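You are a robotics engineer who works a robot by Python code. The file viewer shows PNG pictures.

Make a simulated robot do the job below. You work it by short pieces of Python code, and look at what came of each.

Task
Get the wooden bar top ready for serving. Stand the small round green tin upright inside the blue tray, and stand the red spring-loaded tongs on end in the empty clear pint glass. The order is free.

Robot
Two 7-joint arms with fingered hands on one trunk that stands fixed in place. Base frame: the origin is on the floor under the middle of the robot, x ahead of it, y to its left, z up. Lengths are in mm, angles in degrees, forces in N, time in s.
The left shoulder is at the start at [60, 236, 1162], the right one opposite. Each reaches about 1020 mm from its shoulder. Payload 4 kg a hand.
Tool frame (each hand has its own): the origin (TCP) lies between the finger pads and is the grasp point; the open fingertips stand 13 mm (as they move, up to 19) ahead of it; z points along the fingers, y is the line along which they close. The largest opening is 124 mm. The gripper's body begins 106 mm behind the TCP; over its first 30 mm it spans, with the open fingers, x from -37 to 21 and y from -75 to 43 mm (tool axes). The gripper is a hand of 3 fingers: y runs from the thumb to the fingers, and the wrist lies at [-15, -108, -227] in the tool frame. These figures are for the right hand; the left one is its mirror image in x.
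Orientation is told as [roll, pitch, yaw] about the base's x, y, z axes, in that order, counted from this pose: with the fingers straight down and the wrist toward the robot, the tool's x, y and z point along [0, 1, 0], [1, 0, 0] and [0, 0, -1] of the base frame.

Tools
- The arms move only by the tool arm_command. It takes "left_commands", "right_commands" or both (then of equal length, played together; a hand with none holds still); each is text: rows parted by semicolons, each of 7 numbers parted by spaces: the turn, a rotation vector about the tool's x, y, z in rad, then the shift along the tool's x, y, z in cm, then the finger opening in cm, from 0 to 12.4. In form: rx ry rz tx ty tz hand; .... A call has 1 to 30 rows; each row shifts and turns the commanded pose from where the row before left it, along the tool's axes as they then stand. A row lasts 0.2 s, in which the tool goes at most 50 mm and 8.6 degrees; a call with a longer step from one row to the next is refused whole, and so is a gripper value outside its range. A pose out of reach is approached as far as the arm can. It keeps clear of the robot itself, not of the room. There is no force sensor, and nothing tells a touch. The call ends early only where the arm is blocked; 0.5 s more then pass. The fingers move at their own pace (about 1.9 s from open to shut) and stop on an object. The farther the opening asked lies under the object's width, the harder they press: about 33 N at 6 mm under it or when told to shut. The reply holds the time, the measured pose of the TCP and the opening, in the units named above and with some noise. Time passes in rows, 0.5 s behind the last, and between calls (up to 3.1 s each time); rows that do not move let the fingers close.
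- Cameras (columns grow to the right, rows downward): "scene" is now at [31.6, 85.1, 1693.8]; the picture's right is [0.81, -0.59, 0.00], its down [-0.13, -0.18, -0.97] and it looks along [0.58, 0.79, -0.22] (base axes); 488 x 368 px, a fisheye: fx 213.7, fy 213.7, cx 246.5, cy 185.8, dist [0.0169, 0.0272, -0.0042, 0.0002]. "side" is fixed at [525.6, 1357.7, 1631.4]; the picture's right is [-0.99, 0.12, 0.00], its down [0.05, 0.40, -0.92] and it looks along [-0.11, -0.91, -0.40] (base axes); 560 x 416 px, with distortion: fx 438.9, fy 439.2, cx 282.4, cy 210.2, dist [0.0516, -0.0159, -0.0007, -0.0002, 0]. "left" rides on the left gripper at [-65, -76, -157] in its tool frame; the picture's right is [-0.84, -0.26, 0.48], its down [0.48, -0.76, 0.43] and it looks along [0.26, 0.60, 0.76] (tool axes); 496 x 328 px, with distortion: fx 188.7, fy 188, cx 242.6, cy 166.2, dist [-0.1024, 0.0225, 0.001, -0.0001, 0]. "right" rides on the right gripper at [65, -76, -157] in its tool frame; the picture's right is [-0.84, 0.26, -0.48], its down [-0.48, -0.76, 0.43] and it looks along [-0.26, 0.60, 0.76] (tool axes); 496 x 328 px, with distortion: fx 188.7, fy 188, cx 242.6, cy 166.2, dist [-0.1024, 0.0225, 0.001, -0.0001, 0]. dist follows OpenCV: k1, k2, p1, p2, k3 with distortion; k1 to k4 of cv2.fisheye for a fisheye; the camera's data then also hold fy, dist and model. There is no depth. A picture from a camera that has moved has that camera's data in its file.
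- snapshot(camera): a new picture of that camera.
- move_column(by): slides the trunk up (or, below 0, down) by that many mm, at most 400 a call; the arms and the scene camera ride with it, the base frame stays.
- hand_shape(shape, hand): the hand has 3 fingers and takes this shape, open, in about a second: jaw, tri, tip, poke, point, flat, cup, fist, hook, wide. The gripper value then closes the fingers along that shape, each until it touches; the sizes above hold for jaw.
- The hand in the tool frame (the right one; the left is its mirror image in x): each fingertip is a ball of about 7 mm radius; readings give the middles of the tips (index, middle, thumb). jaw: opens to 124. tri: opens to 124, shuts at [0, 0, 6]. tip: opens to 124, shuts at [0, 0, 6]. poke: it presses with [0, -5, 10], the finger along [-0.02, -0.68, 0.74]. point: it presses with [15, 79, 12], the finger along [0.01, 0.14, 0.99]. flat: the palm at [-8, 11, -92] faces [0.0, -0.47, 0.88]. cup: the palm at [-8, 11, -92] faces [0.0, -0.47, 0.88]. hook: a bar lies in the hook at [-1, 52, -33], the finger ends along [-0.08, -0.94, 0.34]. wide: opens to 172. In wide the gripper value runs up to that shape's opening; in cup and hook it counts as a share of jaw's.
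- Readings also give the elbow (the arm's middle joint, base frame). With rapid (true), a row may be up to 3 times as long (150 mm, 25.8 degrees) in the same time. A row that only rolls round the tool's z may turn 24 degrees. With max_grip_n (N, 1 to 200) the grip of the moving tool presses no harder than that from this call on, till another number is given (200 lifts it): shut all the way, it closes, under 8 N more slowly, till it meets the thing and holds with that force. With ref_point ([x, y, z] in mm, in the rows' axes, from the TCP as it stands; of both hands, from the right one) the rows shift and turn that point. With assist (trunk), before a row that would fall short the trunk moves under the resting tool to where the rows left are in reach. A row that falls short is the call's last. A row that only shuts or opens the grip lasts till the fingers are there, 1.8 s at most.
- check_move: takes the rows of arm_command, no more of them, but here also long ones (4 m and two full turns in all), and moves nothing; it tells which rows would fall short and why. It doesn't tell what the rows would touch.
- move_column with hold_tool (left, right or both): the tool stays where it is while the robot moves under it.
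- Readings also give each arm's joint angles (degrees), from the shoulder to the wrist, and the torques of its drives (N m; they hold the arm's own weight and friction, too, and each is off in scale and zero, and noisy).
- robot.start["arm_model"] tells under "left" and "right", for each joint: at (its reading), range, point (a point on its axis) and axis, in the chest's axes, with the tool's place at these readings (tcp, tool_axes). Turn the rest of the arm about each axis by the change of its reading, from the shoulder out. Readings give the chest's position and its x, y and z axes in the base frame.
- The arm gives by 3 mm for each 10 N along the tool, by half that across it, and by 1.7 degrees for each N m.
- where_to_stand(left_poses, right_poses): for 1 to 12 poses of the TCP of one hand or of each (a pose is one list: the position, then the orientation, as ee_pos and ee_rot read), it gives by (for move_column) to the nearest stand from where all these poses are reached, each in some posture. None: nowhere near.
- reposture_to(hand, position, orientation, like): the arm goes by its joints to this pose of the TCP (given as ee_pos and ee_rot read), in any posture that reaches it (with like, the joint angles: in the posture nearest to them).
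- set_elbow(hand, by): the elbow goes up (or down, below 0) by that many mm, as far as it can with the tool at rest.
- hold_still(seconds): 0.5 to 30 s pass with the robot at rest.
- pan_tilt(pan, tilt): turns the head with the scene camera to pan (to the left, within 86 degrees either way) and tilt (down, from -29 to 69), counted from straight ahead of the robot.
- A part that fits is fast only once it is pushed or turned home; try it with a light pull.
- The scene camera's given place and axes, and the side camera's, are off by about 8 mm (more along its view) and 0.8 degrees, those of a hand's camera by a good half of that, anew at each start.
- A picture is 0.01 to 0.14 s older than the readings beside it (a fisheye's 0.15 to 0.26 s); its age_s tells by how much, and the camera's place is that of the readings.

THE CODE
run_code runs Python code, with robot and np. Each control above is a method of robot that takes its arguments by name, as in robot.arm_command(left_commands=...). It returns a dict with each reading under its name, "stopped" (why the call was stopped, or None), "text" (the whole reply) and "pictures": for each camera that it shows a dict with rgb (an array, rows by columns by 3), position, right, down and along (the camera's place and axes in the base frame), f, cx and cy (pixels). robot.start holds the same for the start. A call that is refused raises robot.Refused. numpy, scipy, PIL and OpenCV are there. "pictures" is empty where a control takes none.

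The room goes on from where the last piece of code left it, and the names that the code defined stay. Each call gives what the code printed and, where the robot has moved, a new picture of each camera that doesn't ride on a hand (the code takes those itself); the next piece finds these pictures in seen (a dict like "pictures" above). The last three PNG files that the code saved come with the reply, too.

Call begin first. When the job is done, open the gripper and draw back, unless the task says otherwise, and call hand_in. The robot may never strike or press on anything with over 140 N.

Request:
begin()

```text
The code runs in /workdir/runs/start0.
time: 0.0
left_ee_pos: [289.7, 431.8, 1496.0]
left_ee_rot: [-0.1, 0.0, 0.0]
left_grip_width: 123.8
left_shape: jaw
left_fingertips: [[-8.4, 69.0, 5.2], [8.5, 69.2, 4.9], [0.3, -68.1, 1.3]]
left_joint angles: [11.0, -30.3, 2.4, 86.9, -9.3, 83.4, -17.5]
left_joint torques: [1.12, 0.28, 4.17, -6.27, 0.2, -0.65, 0.08]
left_elbow: [-103.5, 328.7, 1515.6]
right_ee_pos: [436.4, 65.9, 1422.7]
right_ee_rot: [0.1, 0.0, 0.0]
right_grip_width: 123.5
right_shape: jaw
right_fingertips: [[8.1, 68.8, 5.4], [-8.8, 69.7, 5.5], [0.0, -69.4, 2.1]]
right_joint angles: [-84.9, 16.7, -34.3, 83.9, -32.1, 74.3, 52.6]
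right_joint torques: [-2.06, -9.74, 1.84, -6.23, -0.38, -0.38, 0.23]
right_elbow: [91.9, -226.5, 1561.1]
trunk travel left (down, up): [-525.0, 65.0]
chest position: [-0.4, 2.3, 1162.0]
chest axes: [[1.0, -0.0004, -0.0003], [0.0004, 1.0, -0.0009], [0.0003, 0.0009, 1.0]]
head pan, tilt: [53.9, 12.8]
at 0 s; pictures: scene, side
```

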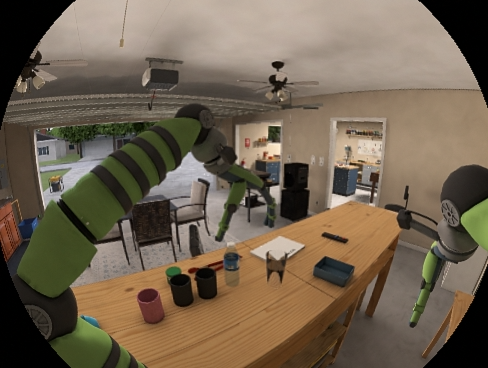

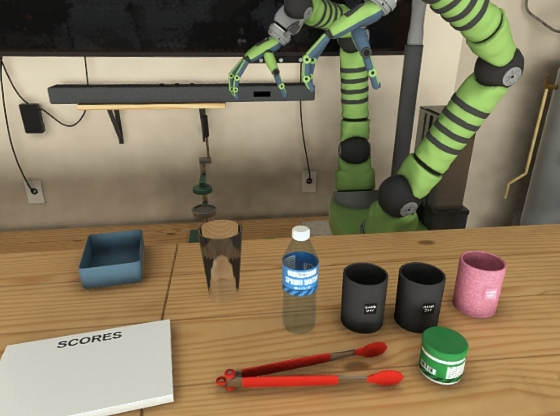

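```python
import json
from PIL import Image
s=robot.start
print(s.keys())
for k,v in s.items():
    if k not in('pictures','text'): print(k,v)
for c,p in s['pictures'].items():
    print(c,{k:(v if k!='rgb' else v.shape) for k,v in p.items()})
def save(p,name,sc=2,box=None):
    im=Image.fromarray(p['rgb'] if isinstance(p,dict) else p)
    if box: im=im.crop(box)
    im=im.resize((int(im.width*sc),int(im.height*sc)),Image.LANCZOS); im.save(name)
save(s['pictures']['scene'],'a.png',3)
save(s['pictures']['side'],'b.png',2.5)
```

```text
dict_keys(['stopped', 'text', 'time', 'left_ee_pos', 'left_ee_rot', 'left_grip_width', 'left_shape', 'left_fingertips', 'left_joint angles', 'left_joint torques', 'left_elbow', 'right_ee_pos', 'right_ee_rot', 'right_grip_width', 'right_shape', 'right_fingertips', 'right_joint angles', 'right_joint torques', 'right_elbow', 'trunk travel left (down, up)', 'chest position', 'chest axes', 'head pan, tilt', 'pictures', 'arm_model'])
stopped None
time 0.0
left_ee_pos [289.7, 431.8, 1496.0]
left_ee_rot [-0.1, 0.0, 0.0]
left_grip_width 123.8
left_shape jaw
left_fingertips [[-8.4, 69.0, 5.2], [8.5, 69.2, 4.9], [0.3, -68.1, 1.3]]
left_joint angles [11.0, -30.3, 2.4, 86.9, -9.3, 83.4, -17.5]
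left_joint torques [1.12, 0.28, 4.17, -6.27, 0.2, -0.65, 0.08]
left_elbow [-103.5, 328.7, 1515.6]
right_ee_pos [436.4, 65.9, 1422.7]
right_ee_rot [0.1, 0.0, 0.0]
right_grip_width 123.5
right_shape jaw
right_fingertips [[8.1, 68.8, 5.4], [-8.8, 69.7, 5.5], [0.0, -69.4, 2.1]]
right_joint angles [-84.9, 16.7, -34.3, 83.9, -32.1, 74.3, 52.6]
right_joint torques [-2.06, -9.74, 1.84, -6.23, -0.38, -0.38, 0.23]
right_elbow [91.9, -226.5, 1561.1]
trunk travel left (down, up) [-525.0, 65.0]
chest position [-0.4, 2.3, 1162.0]
chest axes [[1.0, -0.0004, -0.0003], [0.0004, 1.0, -0.0009], [0.0003, 0.0009, 1.0]]
head pan, tilt [53.9, 12.8]
arm_model {'left': {'at': [10.98, -30.33, 2.45, 86.86, -9.35, 83.35, -17.52], 'range': [[-129.0, 129.0], [-84.0, 118.0], [-147.0, 147.0], [2.0, 147.0], [-164.0, 164.0], [-115.0, 115.0], [-172.0, 172.0]], 'point': [[59.7, 175.7, -161.2], [59.6, 234.6, 0.5], [0.5, 259.0, 101.2], [-104.0, 327.3, 353.0], [-27.1, 370.2, 442.0], [181.6, 445.6, 562.7], [223.7, 445.6, 506.8]], 'axis': [[-0.0003, 0.3421, 0.9397], [-0.1904, 0.9225, -0.3359], [0.496, -0.2049, -0.8438], [-0.154, 0.9356, -0.3177], [-0.8261, -0.2983, -0.478], [-0.24, 0.9538, -0.1805], [-0.602, -0.0004, 0.7985]], 'slides': [False, False, False, False, False, False, False], 'tcp': [289.2, 430.6, 336.0], 'tool_axes': [[0.0003, 1.0, 0.0008], [1.0, -0.0003, 0.0003], [0.0003, 0.0008, -1.0]]}, 'right': {'at': [-84.9, 16.73, -34.3, 83.9, -32.15, 74.25, 52.58], 'range': [[-129.0, 129.0], [-84.0, 118.0], [-147.0, 147.0], [2.0, 147.0], [-164.0, 164.0], [-115.0, 115.0], [-172.0, 172.0]], 'point': [[59.7, -177.5, -161.5], [59.6, -236.6, 0.1], [62.7, -243.7, 119.1], [94.5, -230.0, 398.0], [167.8, -144.7, 453.1], [327.1, 48.2, 487.5], [369.3, 48.3, 431.6]], 'axis': [[0.0003, 0.3437, -0.9391], [-0.9961, 0.0834,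 0.0302], [0.0253, -0.0598, 0.9979], [-0.7749, 0.6295, 0.0574], [0.6307, 0.764, 0.1363], [-0.6338, 0.6084, -0.4777], [0.6022, 0.0005, -0.7984]], 'slides': [False, False, False, False, False, False, False], 'tcp': [434.8, 63.5, 260.8], 'tool_axes': [[0.0004, 1.0, 0.001], [1.0, -0.0004, 0.0004], [0.0004, 0.001, -1.0]]}}
scene {'position': array([  31.6,   85.1, 1693.8]), 'right': array([ 8.075e-01, -5.899e-01,  3.000e-04]), 'down': array([-0.1313, -0.1802, -0.9748]), 'along': array([ 0.5751,  0.7871, -0.223 ]), 'f': 213.7, 'cx': 246.5, 'cy': 185.8, 'fy': 213.7, 'dist': array([ 0.0169,  0.0272, -0.0042,  0.0002]), 'model': 'fisheye', 'age_s': 0.195, 'rgb': (368, 488, 3)}
right {'position': array([ 361.2,  131.3, 1577.5]), 'right': array([ 0.2561, -0.8376,  0.4825]), 'down': array([-0.7611, -0.4825, -0.4336]), 'along': array([ 0.5959, -0.2562, -0.7611]), 'f': 188.7, 'cx': 242.6, 'cy': 166.2, 'fy': 188.0, 'dist': array([-1.024e-01,  2.250e-02,  1.000e-03, -1.000e-04,  0.000e+00]), 'model': 'radial', 'age_s': 0.051, 'rgb': (328, 496, 3)}
left {'position': array([ 212.3,  368.8, 1655.2]), 'right': array([-0.2562, -0.8372, -0.483 ]), 'down': array([-0.7604,  0.4831, -0.4341]), 'along': array([ 0.5968,  0.256 , -0.7605]), 'f': 188.7, 'cx': 242.6, 'cy': 166.2, 'fy': 188.0, 'dist': array([-1.024e-01,  2.250e-02,  1.000e-03, -1.000e-04,  0.000e+00]), 'model': 'radial', 'age_s': 0.048, 'rgb': (328, 496, 3)}
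side {'position': array([ 525.6, 1357.7, 1631.4]), 'right': array([-0.993 ,  0.1182,  0.    ]), 'down': array([ 0.0475,  0.3995, -0.9155]), 'along': array([-0.1082, -0.9091, -0.4023]), 'f': 438.9, 'cx': 282.4, 'cy': 210.2, 'fy': 439.2, 'dist': array([ 0.0516, -0.0159, -0.0007, -0.0002,  0.    ]), 'model': 'radial', 'age_s': 0.033, 'rgb': (416, 560, 3)}
at 0 s; pictures: a.png, b.png
```

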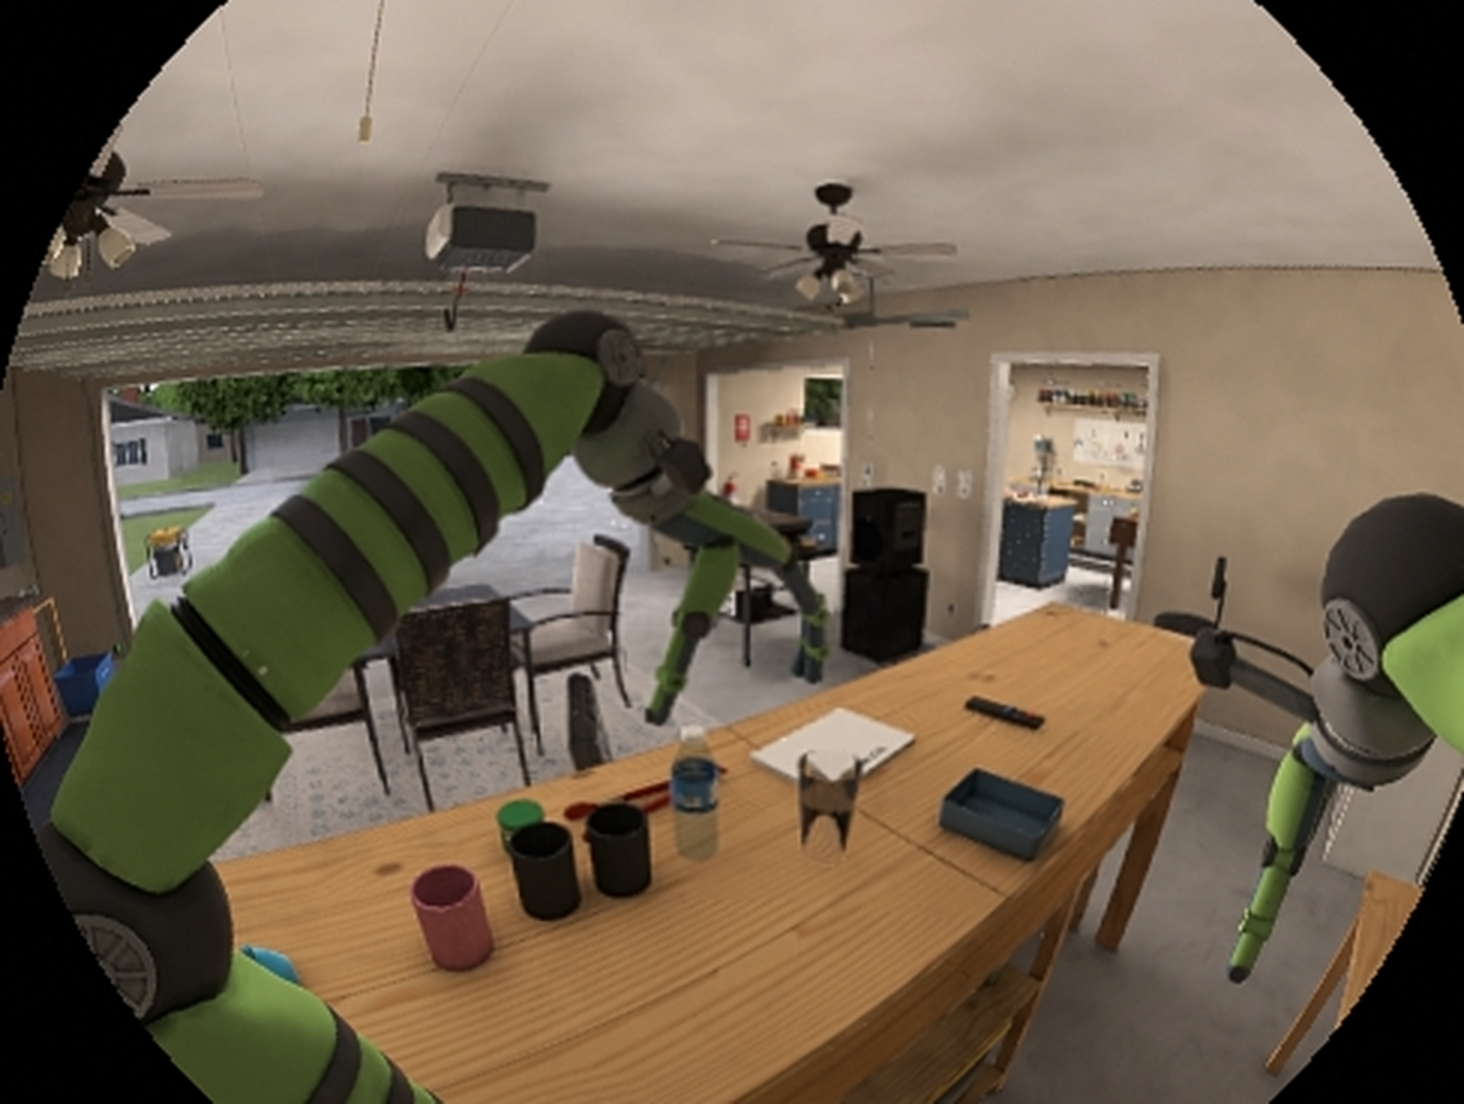

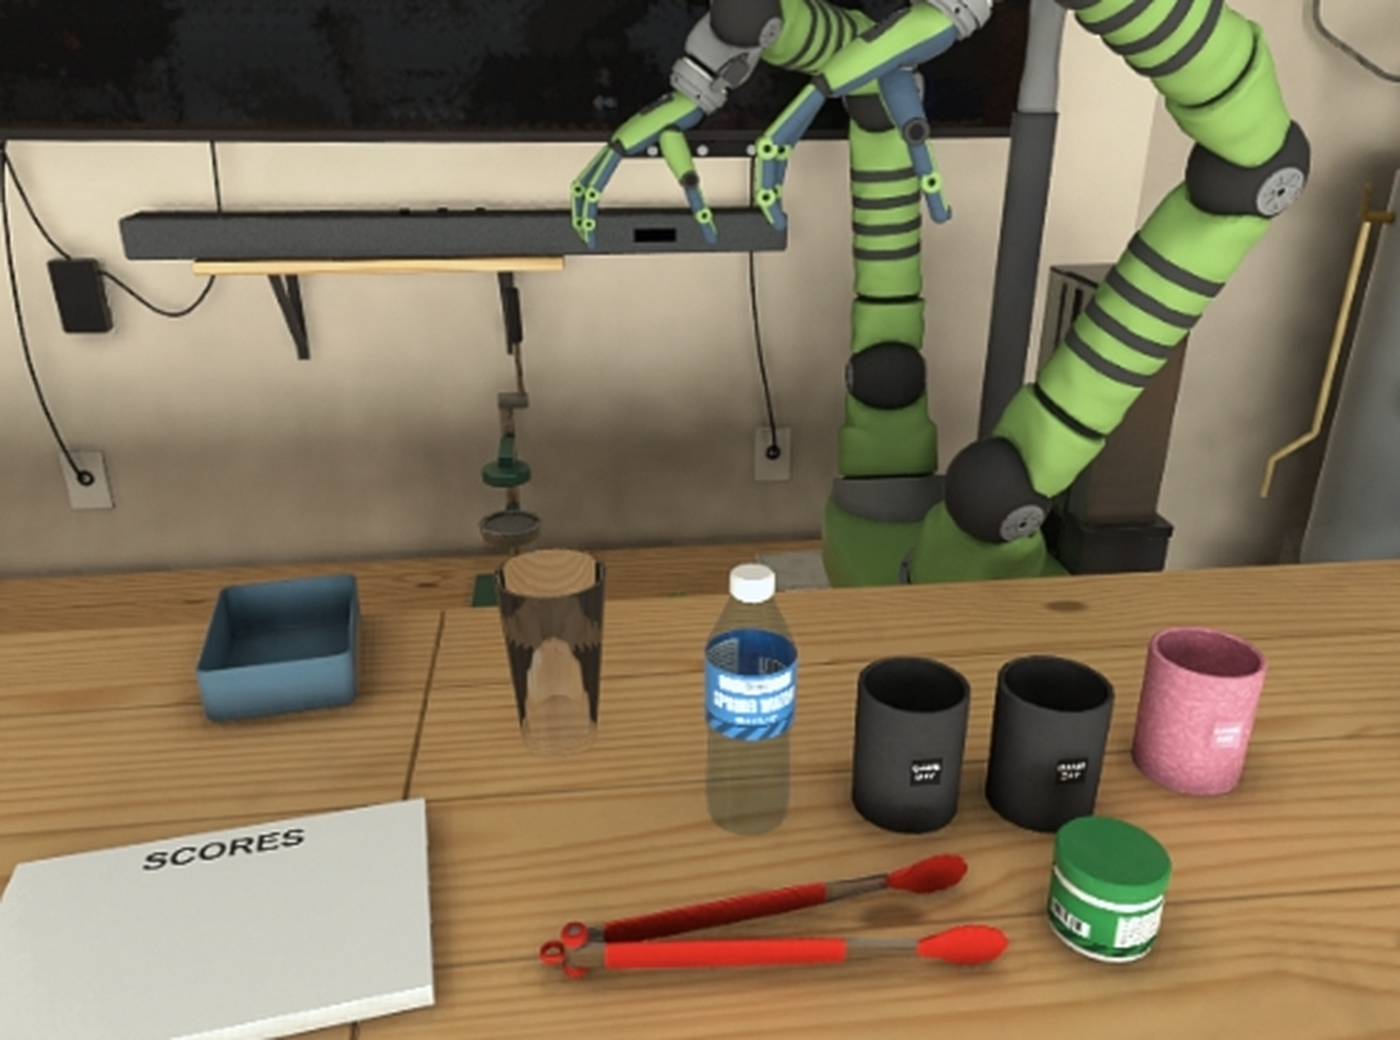

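```python
import cv2
from scipy.spatial.transform import Rotation as Rot
from scipy.optimize import least_squares
np.set_printoptions(precision=1,suppress=True,linewidth=160)
def K(p): return np.array([[p['f'],0,p['cx']],[0,p['fy'],p['cy']],[0,0,1.]])
def RC(p): return np.array([p['right'],p['down'],p['along']],float)
def ray(p,uv):
    pts=np.array(uv,float).reshape(1,1,2)
    if p['model']=='fisheye': n=cv2.fisheye.undistortPoints(pts,K(p),np.array(p['dist'],float))
    else: n=cv2.undistortPointsIter(pts,K(p),np.array(p['dist'],float),None,None,(3,100,1e-9))
    n=n.ravel(); d=RC(p).T@np.array([n[0],n[1],1.]); return np.array(p['position'],float),d/np.linalg.norm(d)
def proj(p,X):
    X=np.atleast_2d(np.array(X,float)); c=(X-np.array(p['position']))@RC(p).T
    if p['model']=='fisheye': uv=cv2.fisheye.projectPoints(c.reshape(-1,1,3),np.zeros(3),np.zeros(3),K(p),np.array(p['dist'],float))[0]
    else: uv=cv2.projectPoints(c,np.zeros(3),np.zeros(3),K(p),np.array(p['dist'],float))[0]
    return uv.reshape(-1,2).squeeze()
def onz(p,uv,z):
    o,d=ray(p,uv); return o+d*(z-o[2])/d[2]
def tri(*obs):
    A=np.zeros((3,3));b=np.zeros(3);rs=[]
    for p,uv in obs:
        o,d=ray(p,uv);M=np.eye(3)-np.outer(d,d);A+=M;b+=M@o;rs.append((o,M))
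    X=np.linalg.solve(A,b); return X,[round(float(np.linalg.norm(M@(X-o))),1) for o,M in rs]
S0=robot.start['pictures']
def u(x,y,sc): return ((x+.5)/sc-.5,(y+.5)/sc-.5)
for n,a,b in [('bottlecap',(693,730),(752,572)),('tin',(521,812),(1112,848)),('pink',(447,886),(1206,652)),('cup1',(543,838),(1055,680)),('cup2',(617,818),(914,682)),('glass',(829,765),(551,571)),('paper c',(800,782),(425,800)),('paper c2',(751,752),(433,990))]:
    print(n,tri((S0['scene'],u(*a,3)),(S0['side'],u(*b,2.5))))
r=robot.pan_tilt(pan=55,tilt=40)
print(r['text'])
L0=robot.snapshot(camera='left')['pictures']['left'];R0=robot.snapshot(camera='right')['pictures']['right']
save(L0,'a.png',3);save(R0,'b.png',3)
```

```text
bottlecap (array([ 414. ,  705.1, 1305.7]), [3.6, 3.6])
tin (array([ 208.1,  839.8, 1169.9]), [1.3, 1.3])
pink (array([  68.7,  683. , 1209.8]), [1.0, 1.0])
cup1 (array([ 198. ,  712.9, 1212.8]), [0.3, 0.3])
cup2 (array([ 296.6,  704.7, 1212.6]), [2.0, 2.0])
glass (array([ 550.7,  595. , 1259.1]), [5.1, 5.1])
paper c (array([ 631.2,  723.8, 1144.1]), [17.0, 17.0])
paper c2 (array([ 624.7,  863.1, 1126.6]), [1.8, 1.8])
time: 1.3
left_ee_pos: [290.4, 434.0, 1496.9]
left_ee_rot: [-0.1, 0.0, 0.0]
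left_grip_width: 123.8
left_shape: jaw
left_fingertips: [[-8.4, 69.0, 5.2], [8.5, 69.2, 4.9], [0.3, -68.1, 1.3]]
left_joint angles: [11.0, -30.3, 2.4, 86.7, -9.3, 83.4, -17.6]
left_joint torques: [1.13, 0.12, 4.07, -6.28, 0.23, -0.65, 0.08]
left_elbow: [-101.4, 327.9, 1513.7]
right_ee_pos: [435.7, 66.3, 1421.6]
right_ee_rot: [0.0, 0.0, 0.0]
right_grip_width: 123.5
right_shape: jaw
right_fingertips: [[8.1, 68.8, 5.4], [-8.8, 69.7, 5.5], [0.0, -69.4, 2.1]]
right_joint angles: [-84.9, 16.8, -34.3, 83.9, -32.1, 74.3, 52.6]
right_joint torques: [-2.32, -9.55, 1.74, -6.24, -0.37, -0.38, 0.26]
right_elbow: [93.4, -229.2, 1562.0]
trunk travel left (down, up): [-525.0, 65.0]
chest position: [-0.4, 2.3, 1162.0]
chest axes: [[1.0, 0.0, -0.0003], [0.0, 1.0, -0.0009], [0.0003, 0.0009, 1.0]]
head pan, tilt: [54.9, 39.9]
at 1 s; pictures: scene, side, a.png, b.png
```

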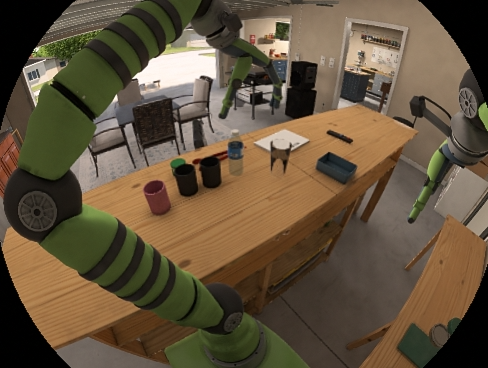

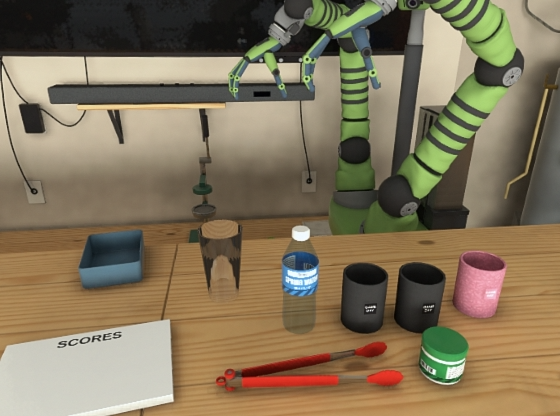

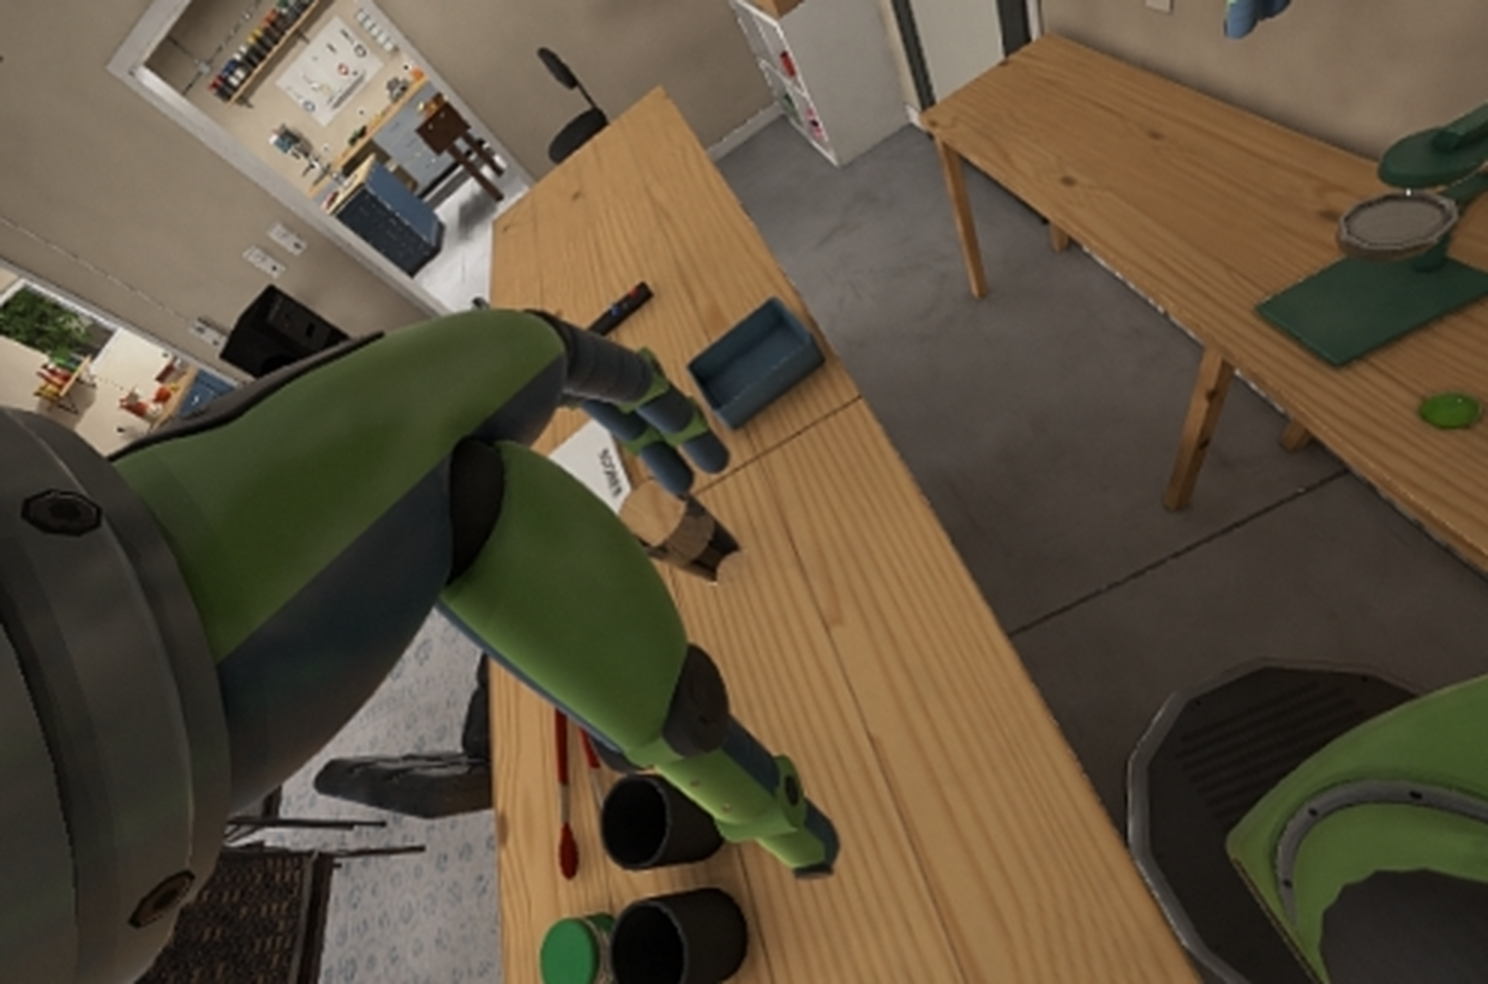

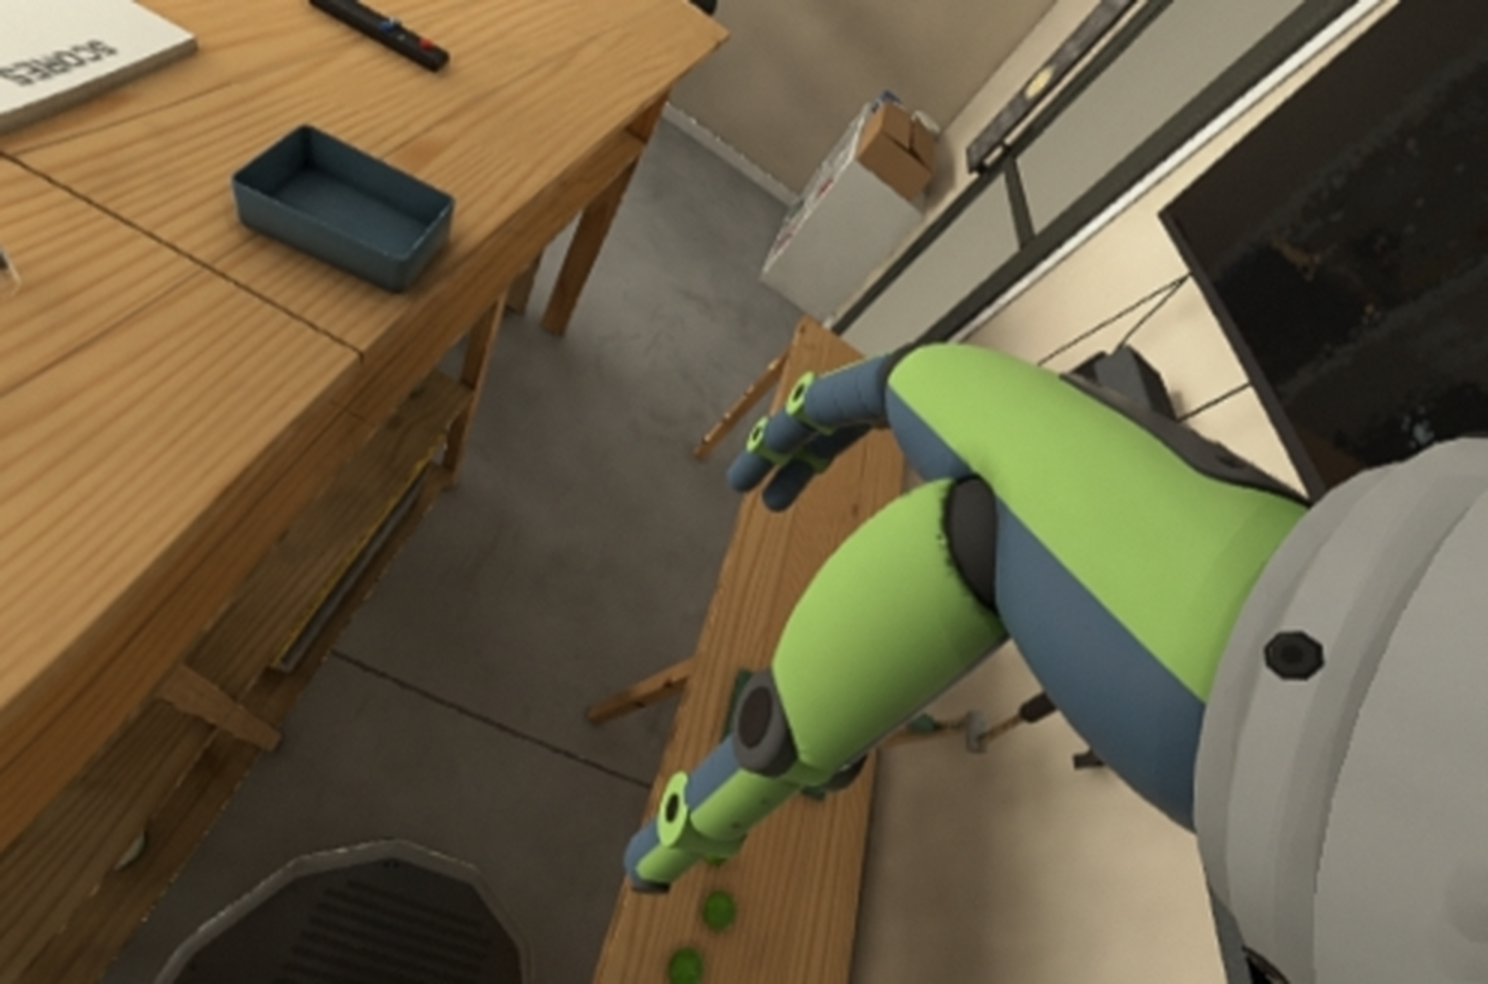

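```python
RB=np.array([[0,1,0],[1,0,0],[0,0,-1.]]).T
def e2R(e): return Rot.from_euler('xyz',e,degrees=True).as_matrix()@RB
def R2e(R): return Rot.from_matrix(R@RB.T).as_euler('xyz',degrees=True)
st={}
def upd(r):
    for k,v in r.items():
        if k not in('pictures',): st[k]=v
    return r
def pose(h='left'): return np.array(st[h+'_ee_pos'],float),e2R(st[h+'_ee_rot'])
def show(h='left'):
    print('t',st['time'],'stop',st.get('stopped'),'pos',st[h+'_ee_pos'],'rot',st[h+'_ee_rot'],'w',st[h+'_grip_width'],'\n  q',st[h+'_joint angles'],'elbow',st[h+'_elbow'],'chest',st['chest position'],'\n  tq',st[h+'_joint torques'],'tips',st[h+'_fingertips'])
def mkrows(p0,R0,wps,g,step=30,rstep=6):
    rows=[]
    for p1,R1 in wps:
        p1=np.array(p1,float)
        rv=Rot.from_matrix(R0.T@R1).as_rotvec()
        n=max(1,int(np.ceil(max(np.linalg.norm(p1-p0)/step,np.degrees(np.linalg.norm(rv))/rstep))))
        dR=Rot.from_rotvec(rv/n).as_matrix();R=R0.copy()
        for i in range(n):
            t=R.T@(p1-p0)/n/10
            rows.append(list(rv/n)+list(t)+[g/10]);R=R@dR
        p0,R0=p1,R1
    return rows
def txt(rows): return '; '.join(' '.join('%.5f'%x for x in r) for r in rows)
G={'left':124.,'right':124.}
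def chk(wps,h='left'):
    p,R=pose(h);rows=mkrows(p,R,wps,G[h],step=1e4,rstep=1e3) if False else mkrows(p,R,wps,G[h],step=48,rstep=8.4)
    print(len(rows),robot.check_move(**{h+'_commands':txt(rows[:30])})['text'])
def go(wps,h='left',g=None,step=30,rstep=6,quiet=False,**kw):
    if g is not None: G[h]=g
    p,R=pose(h);rows=mkrows(p,R,wps,G[h],step,rstep)
    for i in range(0,len(rows),30):
        r=upd(robot.arm_command(**{h+'_commands':txt(rows[i:i+30])},**kw))
        if r['stopped']: print('STOPPED',r['stopped']);break
    if not quiet: show(h)
    return r
def grip(g,h='left',n=1,**kw):
    G[h]=g;r=upd(robot.arm_command(**{h+'_commands':txt([[0]*6+[g/10]]*n)},**kw));show(h);return r
def snap(c):
    r=robot.snapshot(camera=c);return r['pictures'][c]
AM=robot.start['arm_model']
def fk(q,h='left'):
    m=AM[h];T=np.eye(4);pts=[]
    for a,at,pt,ax in zip(q,m['at'],m['point'],m['axis']):
        pt=np.array(pt);ax=np.array(ax)/np.linalg.norm(ax)
        pts.append(T[:3,:3]@pt+T[:3,3])
        Rj=Rot.from_rotvec(ax*np.radians(a-at)).as_matrix();Tj=np.eye(4);Tj[:3,:3]=Rj;Tj[:3,3]=pt-Rj@pt;T=T@Tj
    c=np.array(st['chest position'])
    return T[:3,:3]@np.array(m['tcp'])+T[:3,3]+c,T[:3,:3]@np.array(m['tool_axes']).T,np.array(pts)+c
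upd(r)
r=upd(robot.move_column(by=55));show();show('right')
print(fk(st['left_joint angles']))
chk([([330,800,1420],e2R([0,0,70]))])
```

```text
t 2.6 stop None pos [290.4, 433.3, 1550.6] rot [-0.1, 0.0, 0.0] w 123.8 
  q [10.9, -30.2, 2.5, 86.5, -9.3, 83.7, -17.4] elbow [-103.7, 329.6, 1568.0] chest [0.9, 1.9, 1215.1] 
  tq [1.06, 0.88, 3.93, -6.53, 0.23, -0.56, 0.01] tips [[-8.4, 69.0, 5.2], [8.5, 69.2, 4.9], [0.3, -68.1, 1.3]]
t 2.6 stop None pos [436.7, 66.8, 1476.2] rot [0.0, 0.0, -0.1] w 123.5 
  q [-84.7, 16.9, -34.1, 83.4, -32.1, 74.6, 52.4] elbow [95.5, -229.5, 1611.2] chest [0.9, 1.9, 1215.1] 
  tq [-1.83, -8.99, 1.71, -6.3, -0.29, -0.32, 0.19] tips [[8.1, 68.8, 5.4], [-8.8, 69.7, 5.5], [0.0, -69.4, 2.1]]
(array([ 289.8,  431.9, 1552.6]), array([[ 0.,  1., -0.],
       [ 1., -0., -0.],
       [-0., -0., -1.]]), array([[  60.6,  177.6, 1053.9],
       [  60.5,  236.5, 1215.6],
       [   1.6,  261.1, 1316.4],
       [-102.3,  329.7, 1568.3],
       [ -25.8,  372.4, 1657.7],
       [ 182.4,  447.5, 1779.4],
       [ 224.5,  447.4, 1723.5]]))
9 every row is in reach
left fingertips at the last pose, as now bent (base frame): [[361.0, 861.0, 1417.0], [345.0, 867.0, 1417.0], [306.0, 734.0, 1420.0]]
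at 3 s; pictures: scene, side
```

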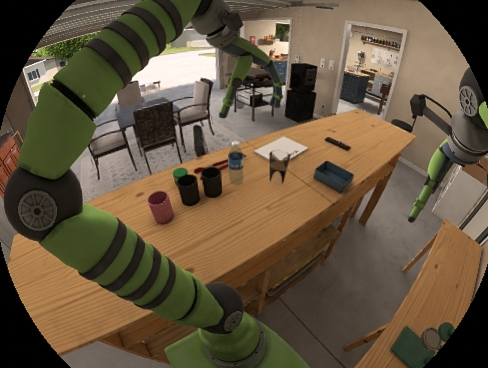

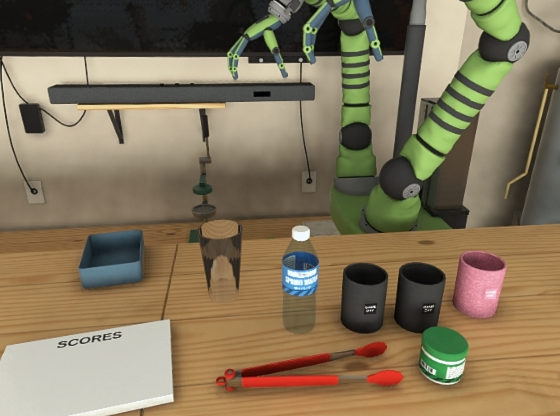

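```python
go([([230,800,1400],e2R([0,0,80]))],step=40)
L1=snap('left');save(L1,'a.png',3)
```

```text
t 6.8 stop None pos [230.6, 797.3, 1403.7] rot [0.2, 0.0, 79.9] w 123.8 
  q [41.0, -9.9, -18.4, 81.7, -26.5, 55.3, 22.4] elbow [28.7, 361.8, 1594.8] chest [1.2, 2.3, 1215.1] 
  tq [-0.37, -13.46, 3.25, -7.82, -0.28, -0.67, 0.1] tips [[-8.4, 69.0, 5.2], [8.5, 69.2, 4.9], [0.3, -68.1, 1.3]]
at 7 s; pictures: scene, side, a.png
```

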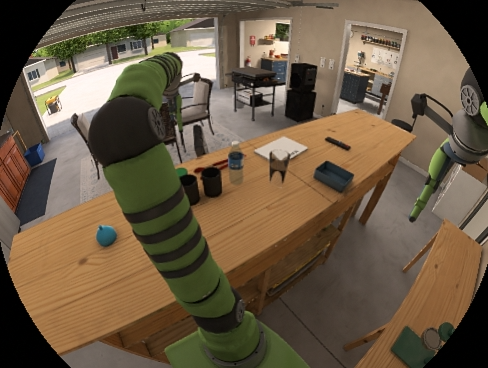

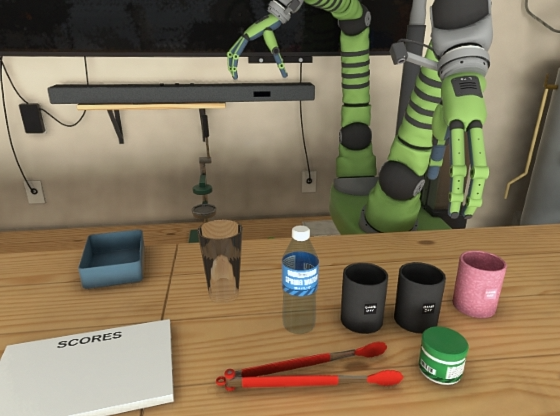

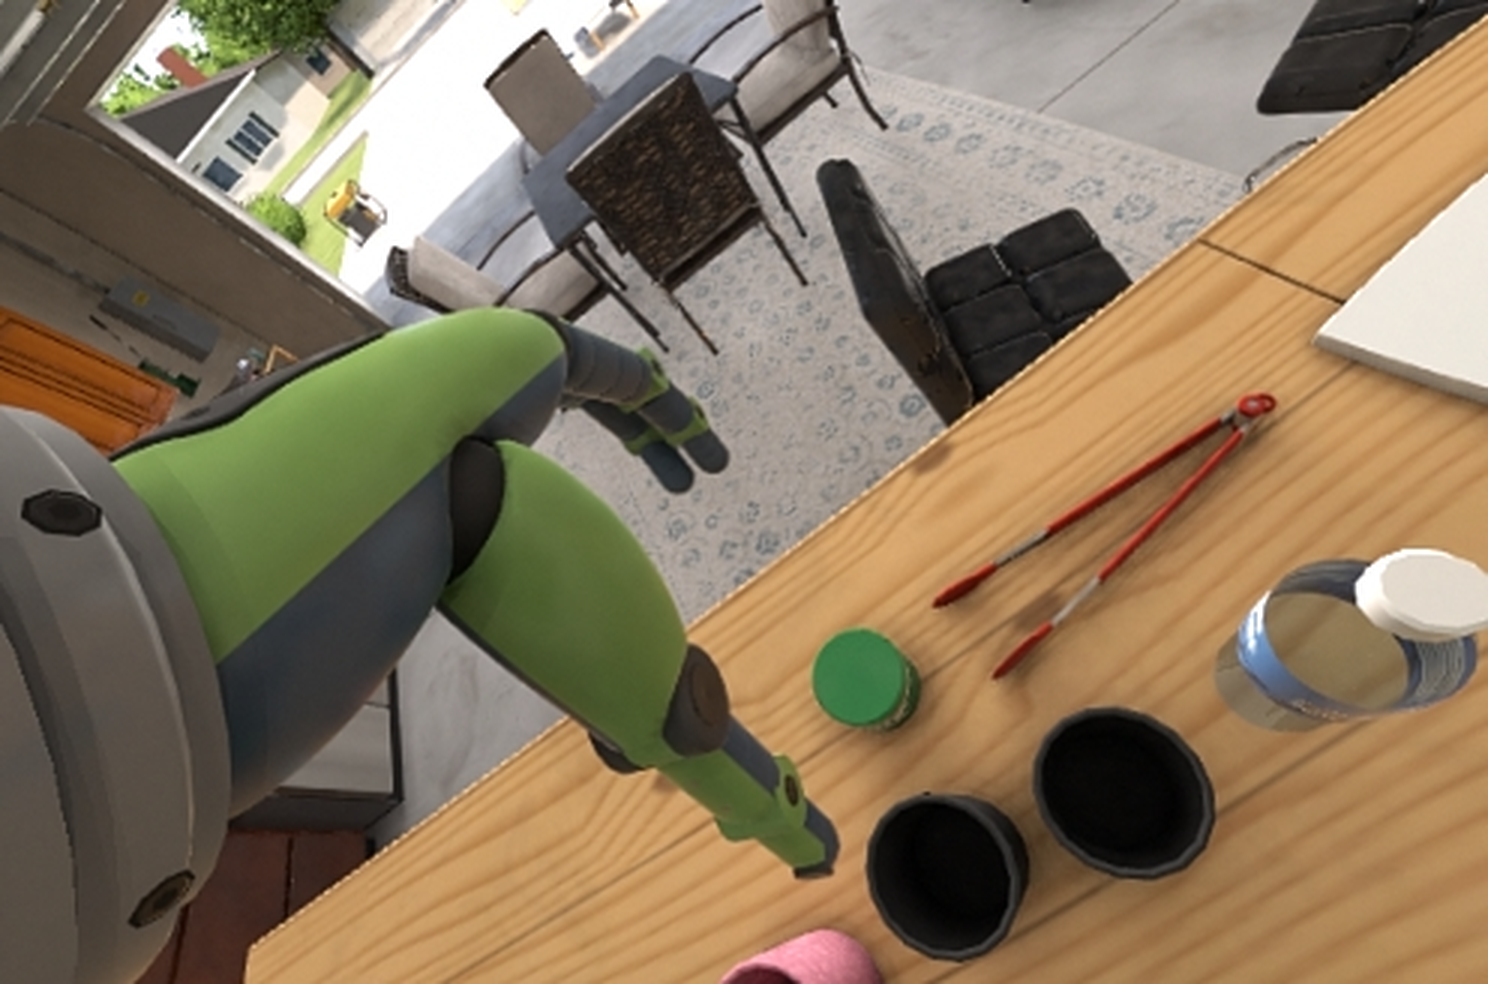

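```python
go([([130,850,1300],e2R([0,0,80]))],step=30)
robot.hold_still(seconds=0.5)
L2=snap('left');save(L2,'a.png',3)
go([([130,850,1400],e2R([0,0,80])),([400,870,1390],e2R([0,0,90]))],step=35)
robot.hold_still(seconds=0.5)
L3=snap('left');save(L3,'b.png',3)
```

```text
t 8.5 stop None pos [130.8, 853.0, 1298.1] rot [0.0, -0.2, 79.7] w 123.8 
  q [42.2, -6.0, -37.9, 90.2, -7.0, 37.5, -0.2] elbow [35.6, 382.7, 1584.5] chest [1.2, 1.6, 1215.7] 
  tq [0.6, -13.51, 1.96, -8.1, 0.0, -0.78, 0.02] tips [[-8.4, 69.0, 5.2], [8.5, 69.2, 4.9], [0.3, -68.1, 1.3]]
t 11.8 stop None pos [399.5, 870.3, 1392.4] rot [0.0, 0.2, 90.1] w 123.8 
  q [33.6, 19.4, -25.1, 45.8, -23.6, 68.9, 35.2] elbow [191.4, 457.1, 1520.9] chest [1.8, 1.4, 1214.1] 
  tq [-3.54, -22.57, 1.11, -7.76, -0.31, -0.7, 0.11] tips [[-8.4, 69.0, 5.2], [8.5, 69.2, 4.9], [0.3, -68.1, 1.3]]
at 12 s; pictures: scene, side, a.png, b.png
```

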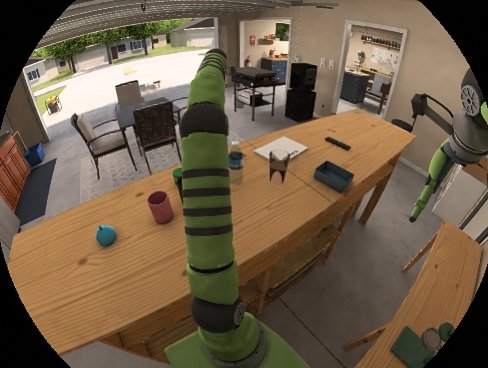

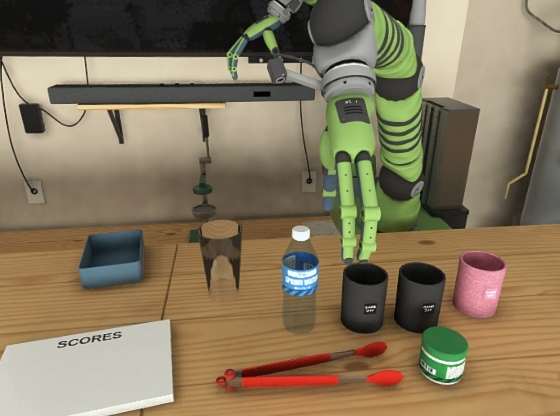

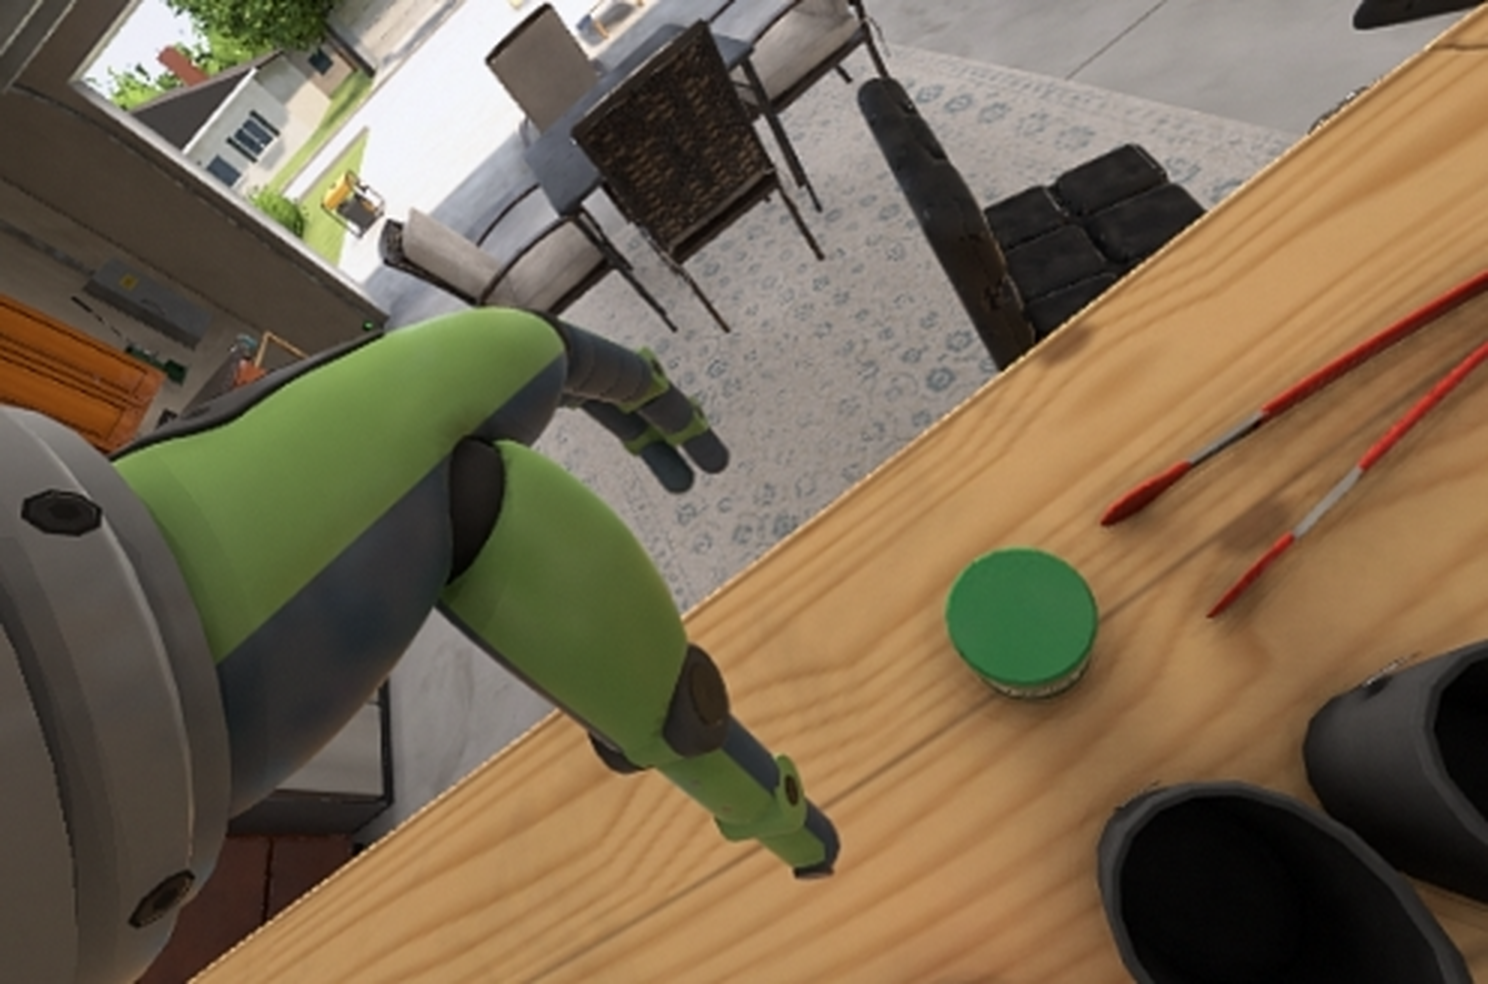

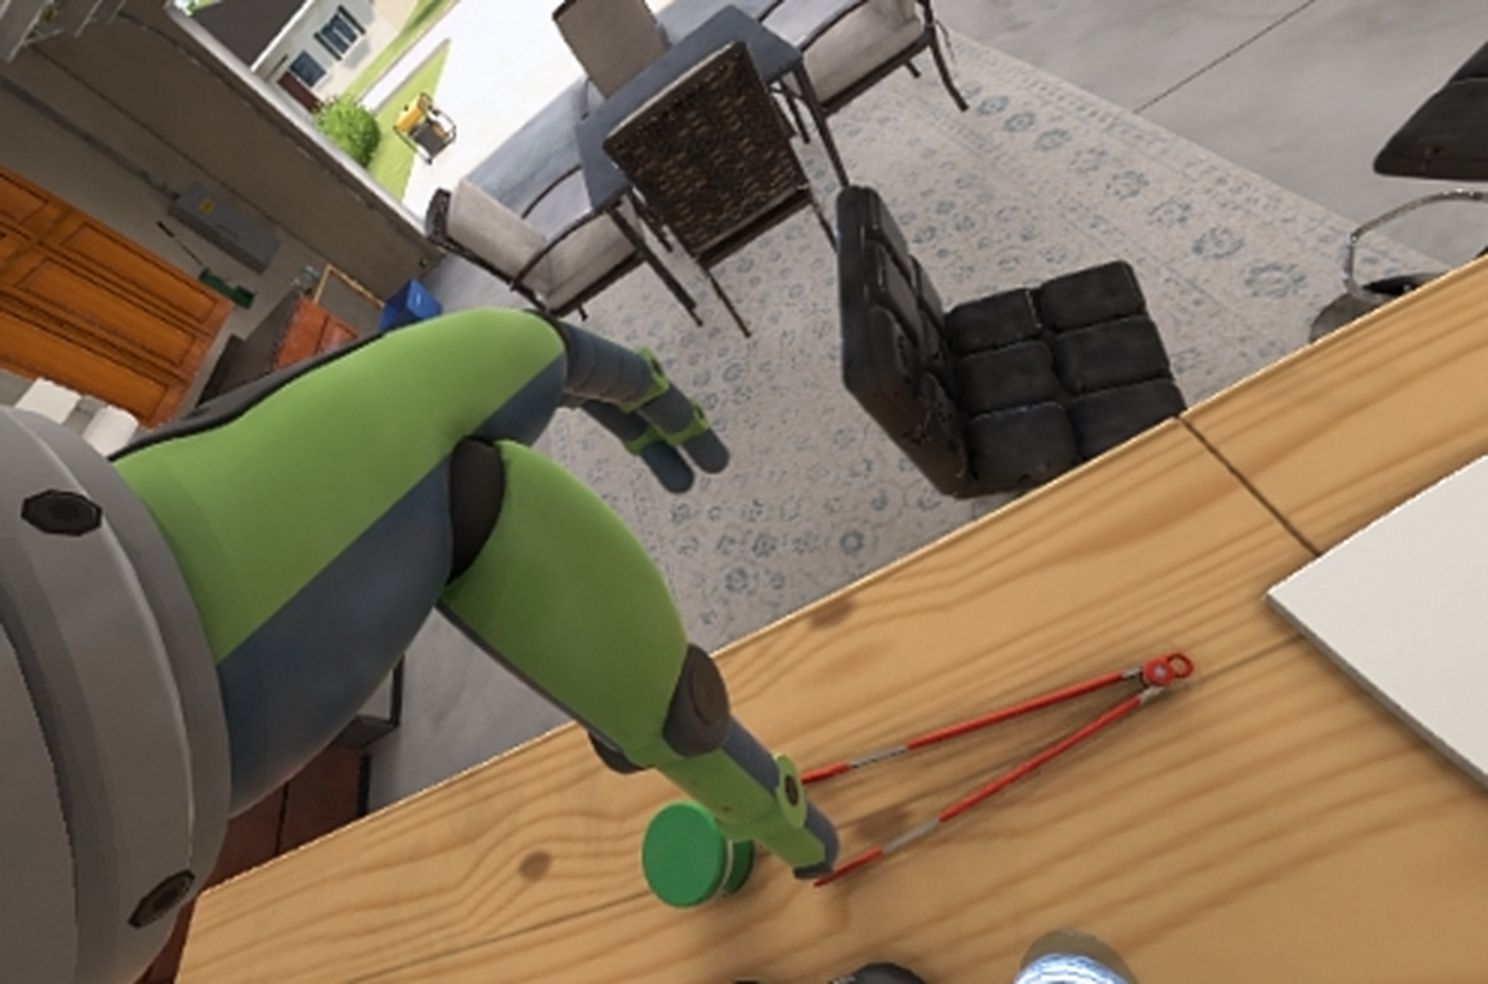

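```python
side=S0['side']
pts={
'tin':[(L1,(860,677)),(L2,(1022,616)),(L3,(684,855))],
'tipFar':[(L1,(934,605)),(L2,(1102,523))],
'tipNear':[(L1,(994,677)),(L2,(1208,617)),(L3,(815,884))],
'hinge':[(L1,(1252,405)),(L3,(1160,670))],
'knot':[(L1,(932,457)),(L2,(1062,345)),(L3,(830,612))],
'seam':[(L1,(1199,240)),(L3,(1182,416))],
'paper':[(L1,(1315,337)),(L3,(1267,596))],
'redFar':[(L1,(1050,527)),(L2,(1264,412)),(L3,(908,745))],
'redNear':[(L1,(1100,577)),(L2,(1362,466)),(L3,(941,817))],
}
for n,o in pts.items(): print(n,tri(*[(p,u(*a,3)) for p,a in o]))
go([([400,870,1440],e2R([0,0,90])),([520,690,1440],e2R([0,0,50]))],step=35)
robot.hold_still(seconds=0.5)
L4=snap('left');save(L4,'a.png',3)
go([([720,560,1400],e2R([0,0,20]))],step=35)
robot.hold_still(seconds=0.5)
L5=snap('left');save(L5,'b.png',3)
```

```text
tin (array([ 216.3,  841. , 1163.9]), [0.8, 1.3, 0.7])
tipFar (array([ 289. ,  866.7, 1122.1]), [1.2, 1.2])
tipNear (array([ 289.7,  799.1, 1124.2]), [1.7, 2.1, 1.6])
hinge (array([ 547. ,  840.4, 1143. ]), [0.9, 0.9])
knot (array([ 368. ,  981.1, 1111.8]), [1.6, 1.2, 1.3])
seam (array([ 674.4,  991.5, 1112.4]), [1.7, 1.7])
paper (array([ 626.2,  855.5, 1128.5]), [0.0, 0.0])
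redFar (array([ 388.6,  859.2, 1133.8]), [2.3, 2.3, 1.9])
redNear (array([ 389.5,  811.1, 1133.9]), [0.7, 1.6, 1.8])
t 15.6 stop None pos [519.0, 689.9, 1437.5] rot [0.2, -0.2, 50.2] w 123.8 
  q [17.2, 7.5, -13.2, 63.1, -26.8, 63.3, 17.8] elbow [143.3, 402.2, 1569.4] chest [0.7, 1.1, 1216.8] 
  tq [-3.83, -16.93, 3.34, -7.59, -0.3, -0.79, 0.11] tips [[-8.4, 69.0, 5.2], [8.5, 69.2, 4.9], [0.3, -68.1, 1.3]]
t 18.0 stop None pos [722.3, 559.8, 1402.2] rot [-0.4, -0.2, 20.3] w 123.8 
  q [12.9, 30.6, -3.1, 38.4, -17.4, 67.5, -0.8] elbow [288.0, 398.8, 1500.2] chest [1.2, 1.0, 1216.8] 
  tq [-6.07, -24.41, 3.17, -7.11, 0.12, -0.78, 0.06] tips [[-8.4, 69.0, 5.2], [8.5, 69.2, 4.9], [0.3, -68.1, 1.3]]
at 19 s; pictures: scene, side, a.png, b.png
```

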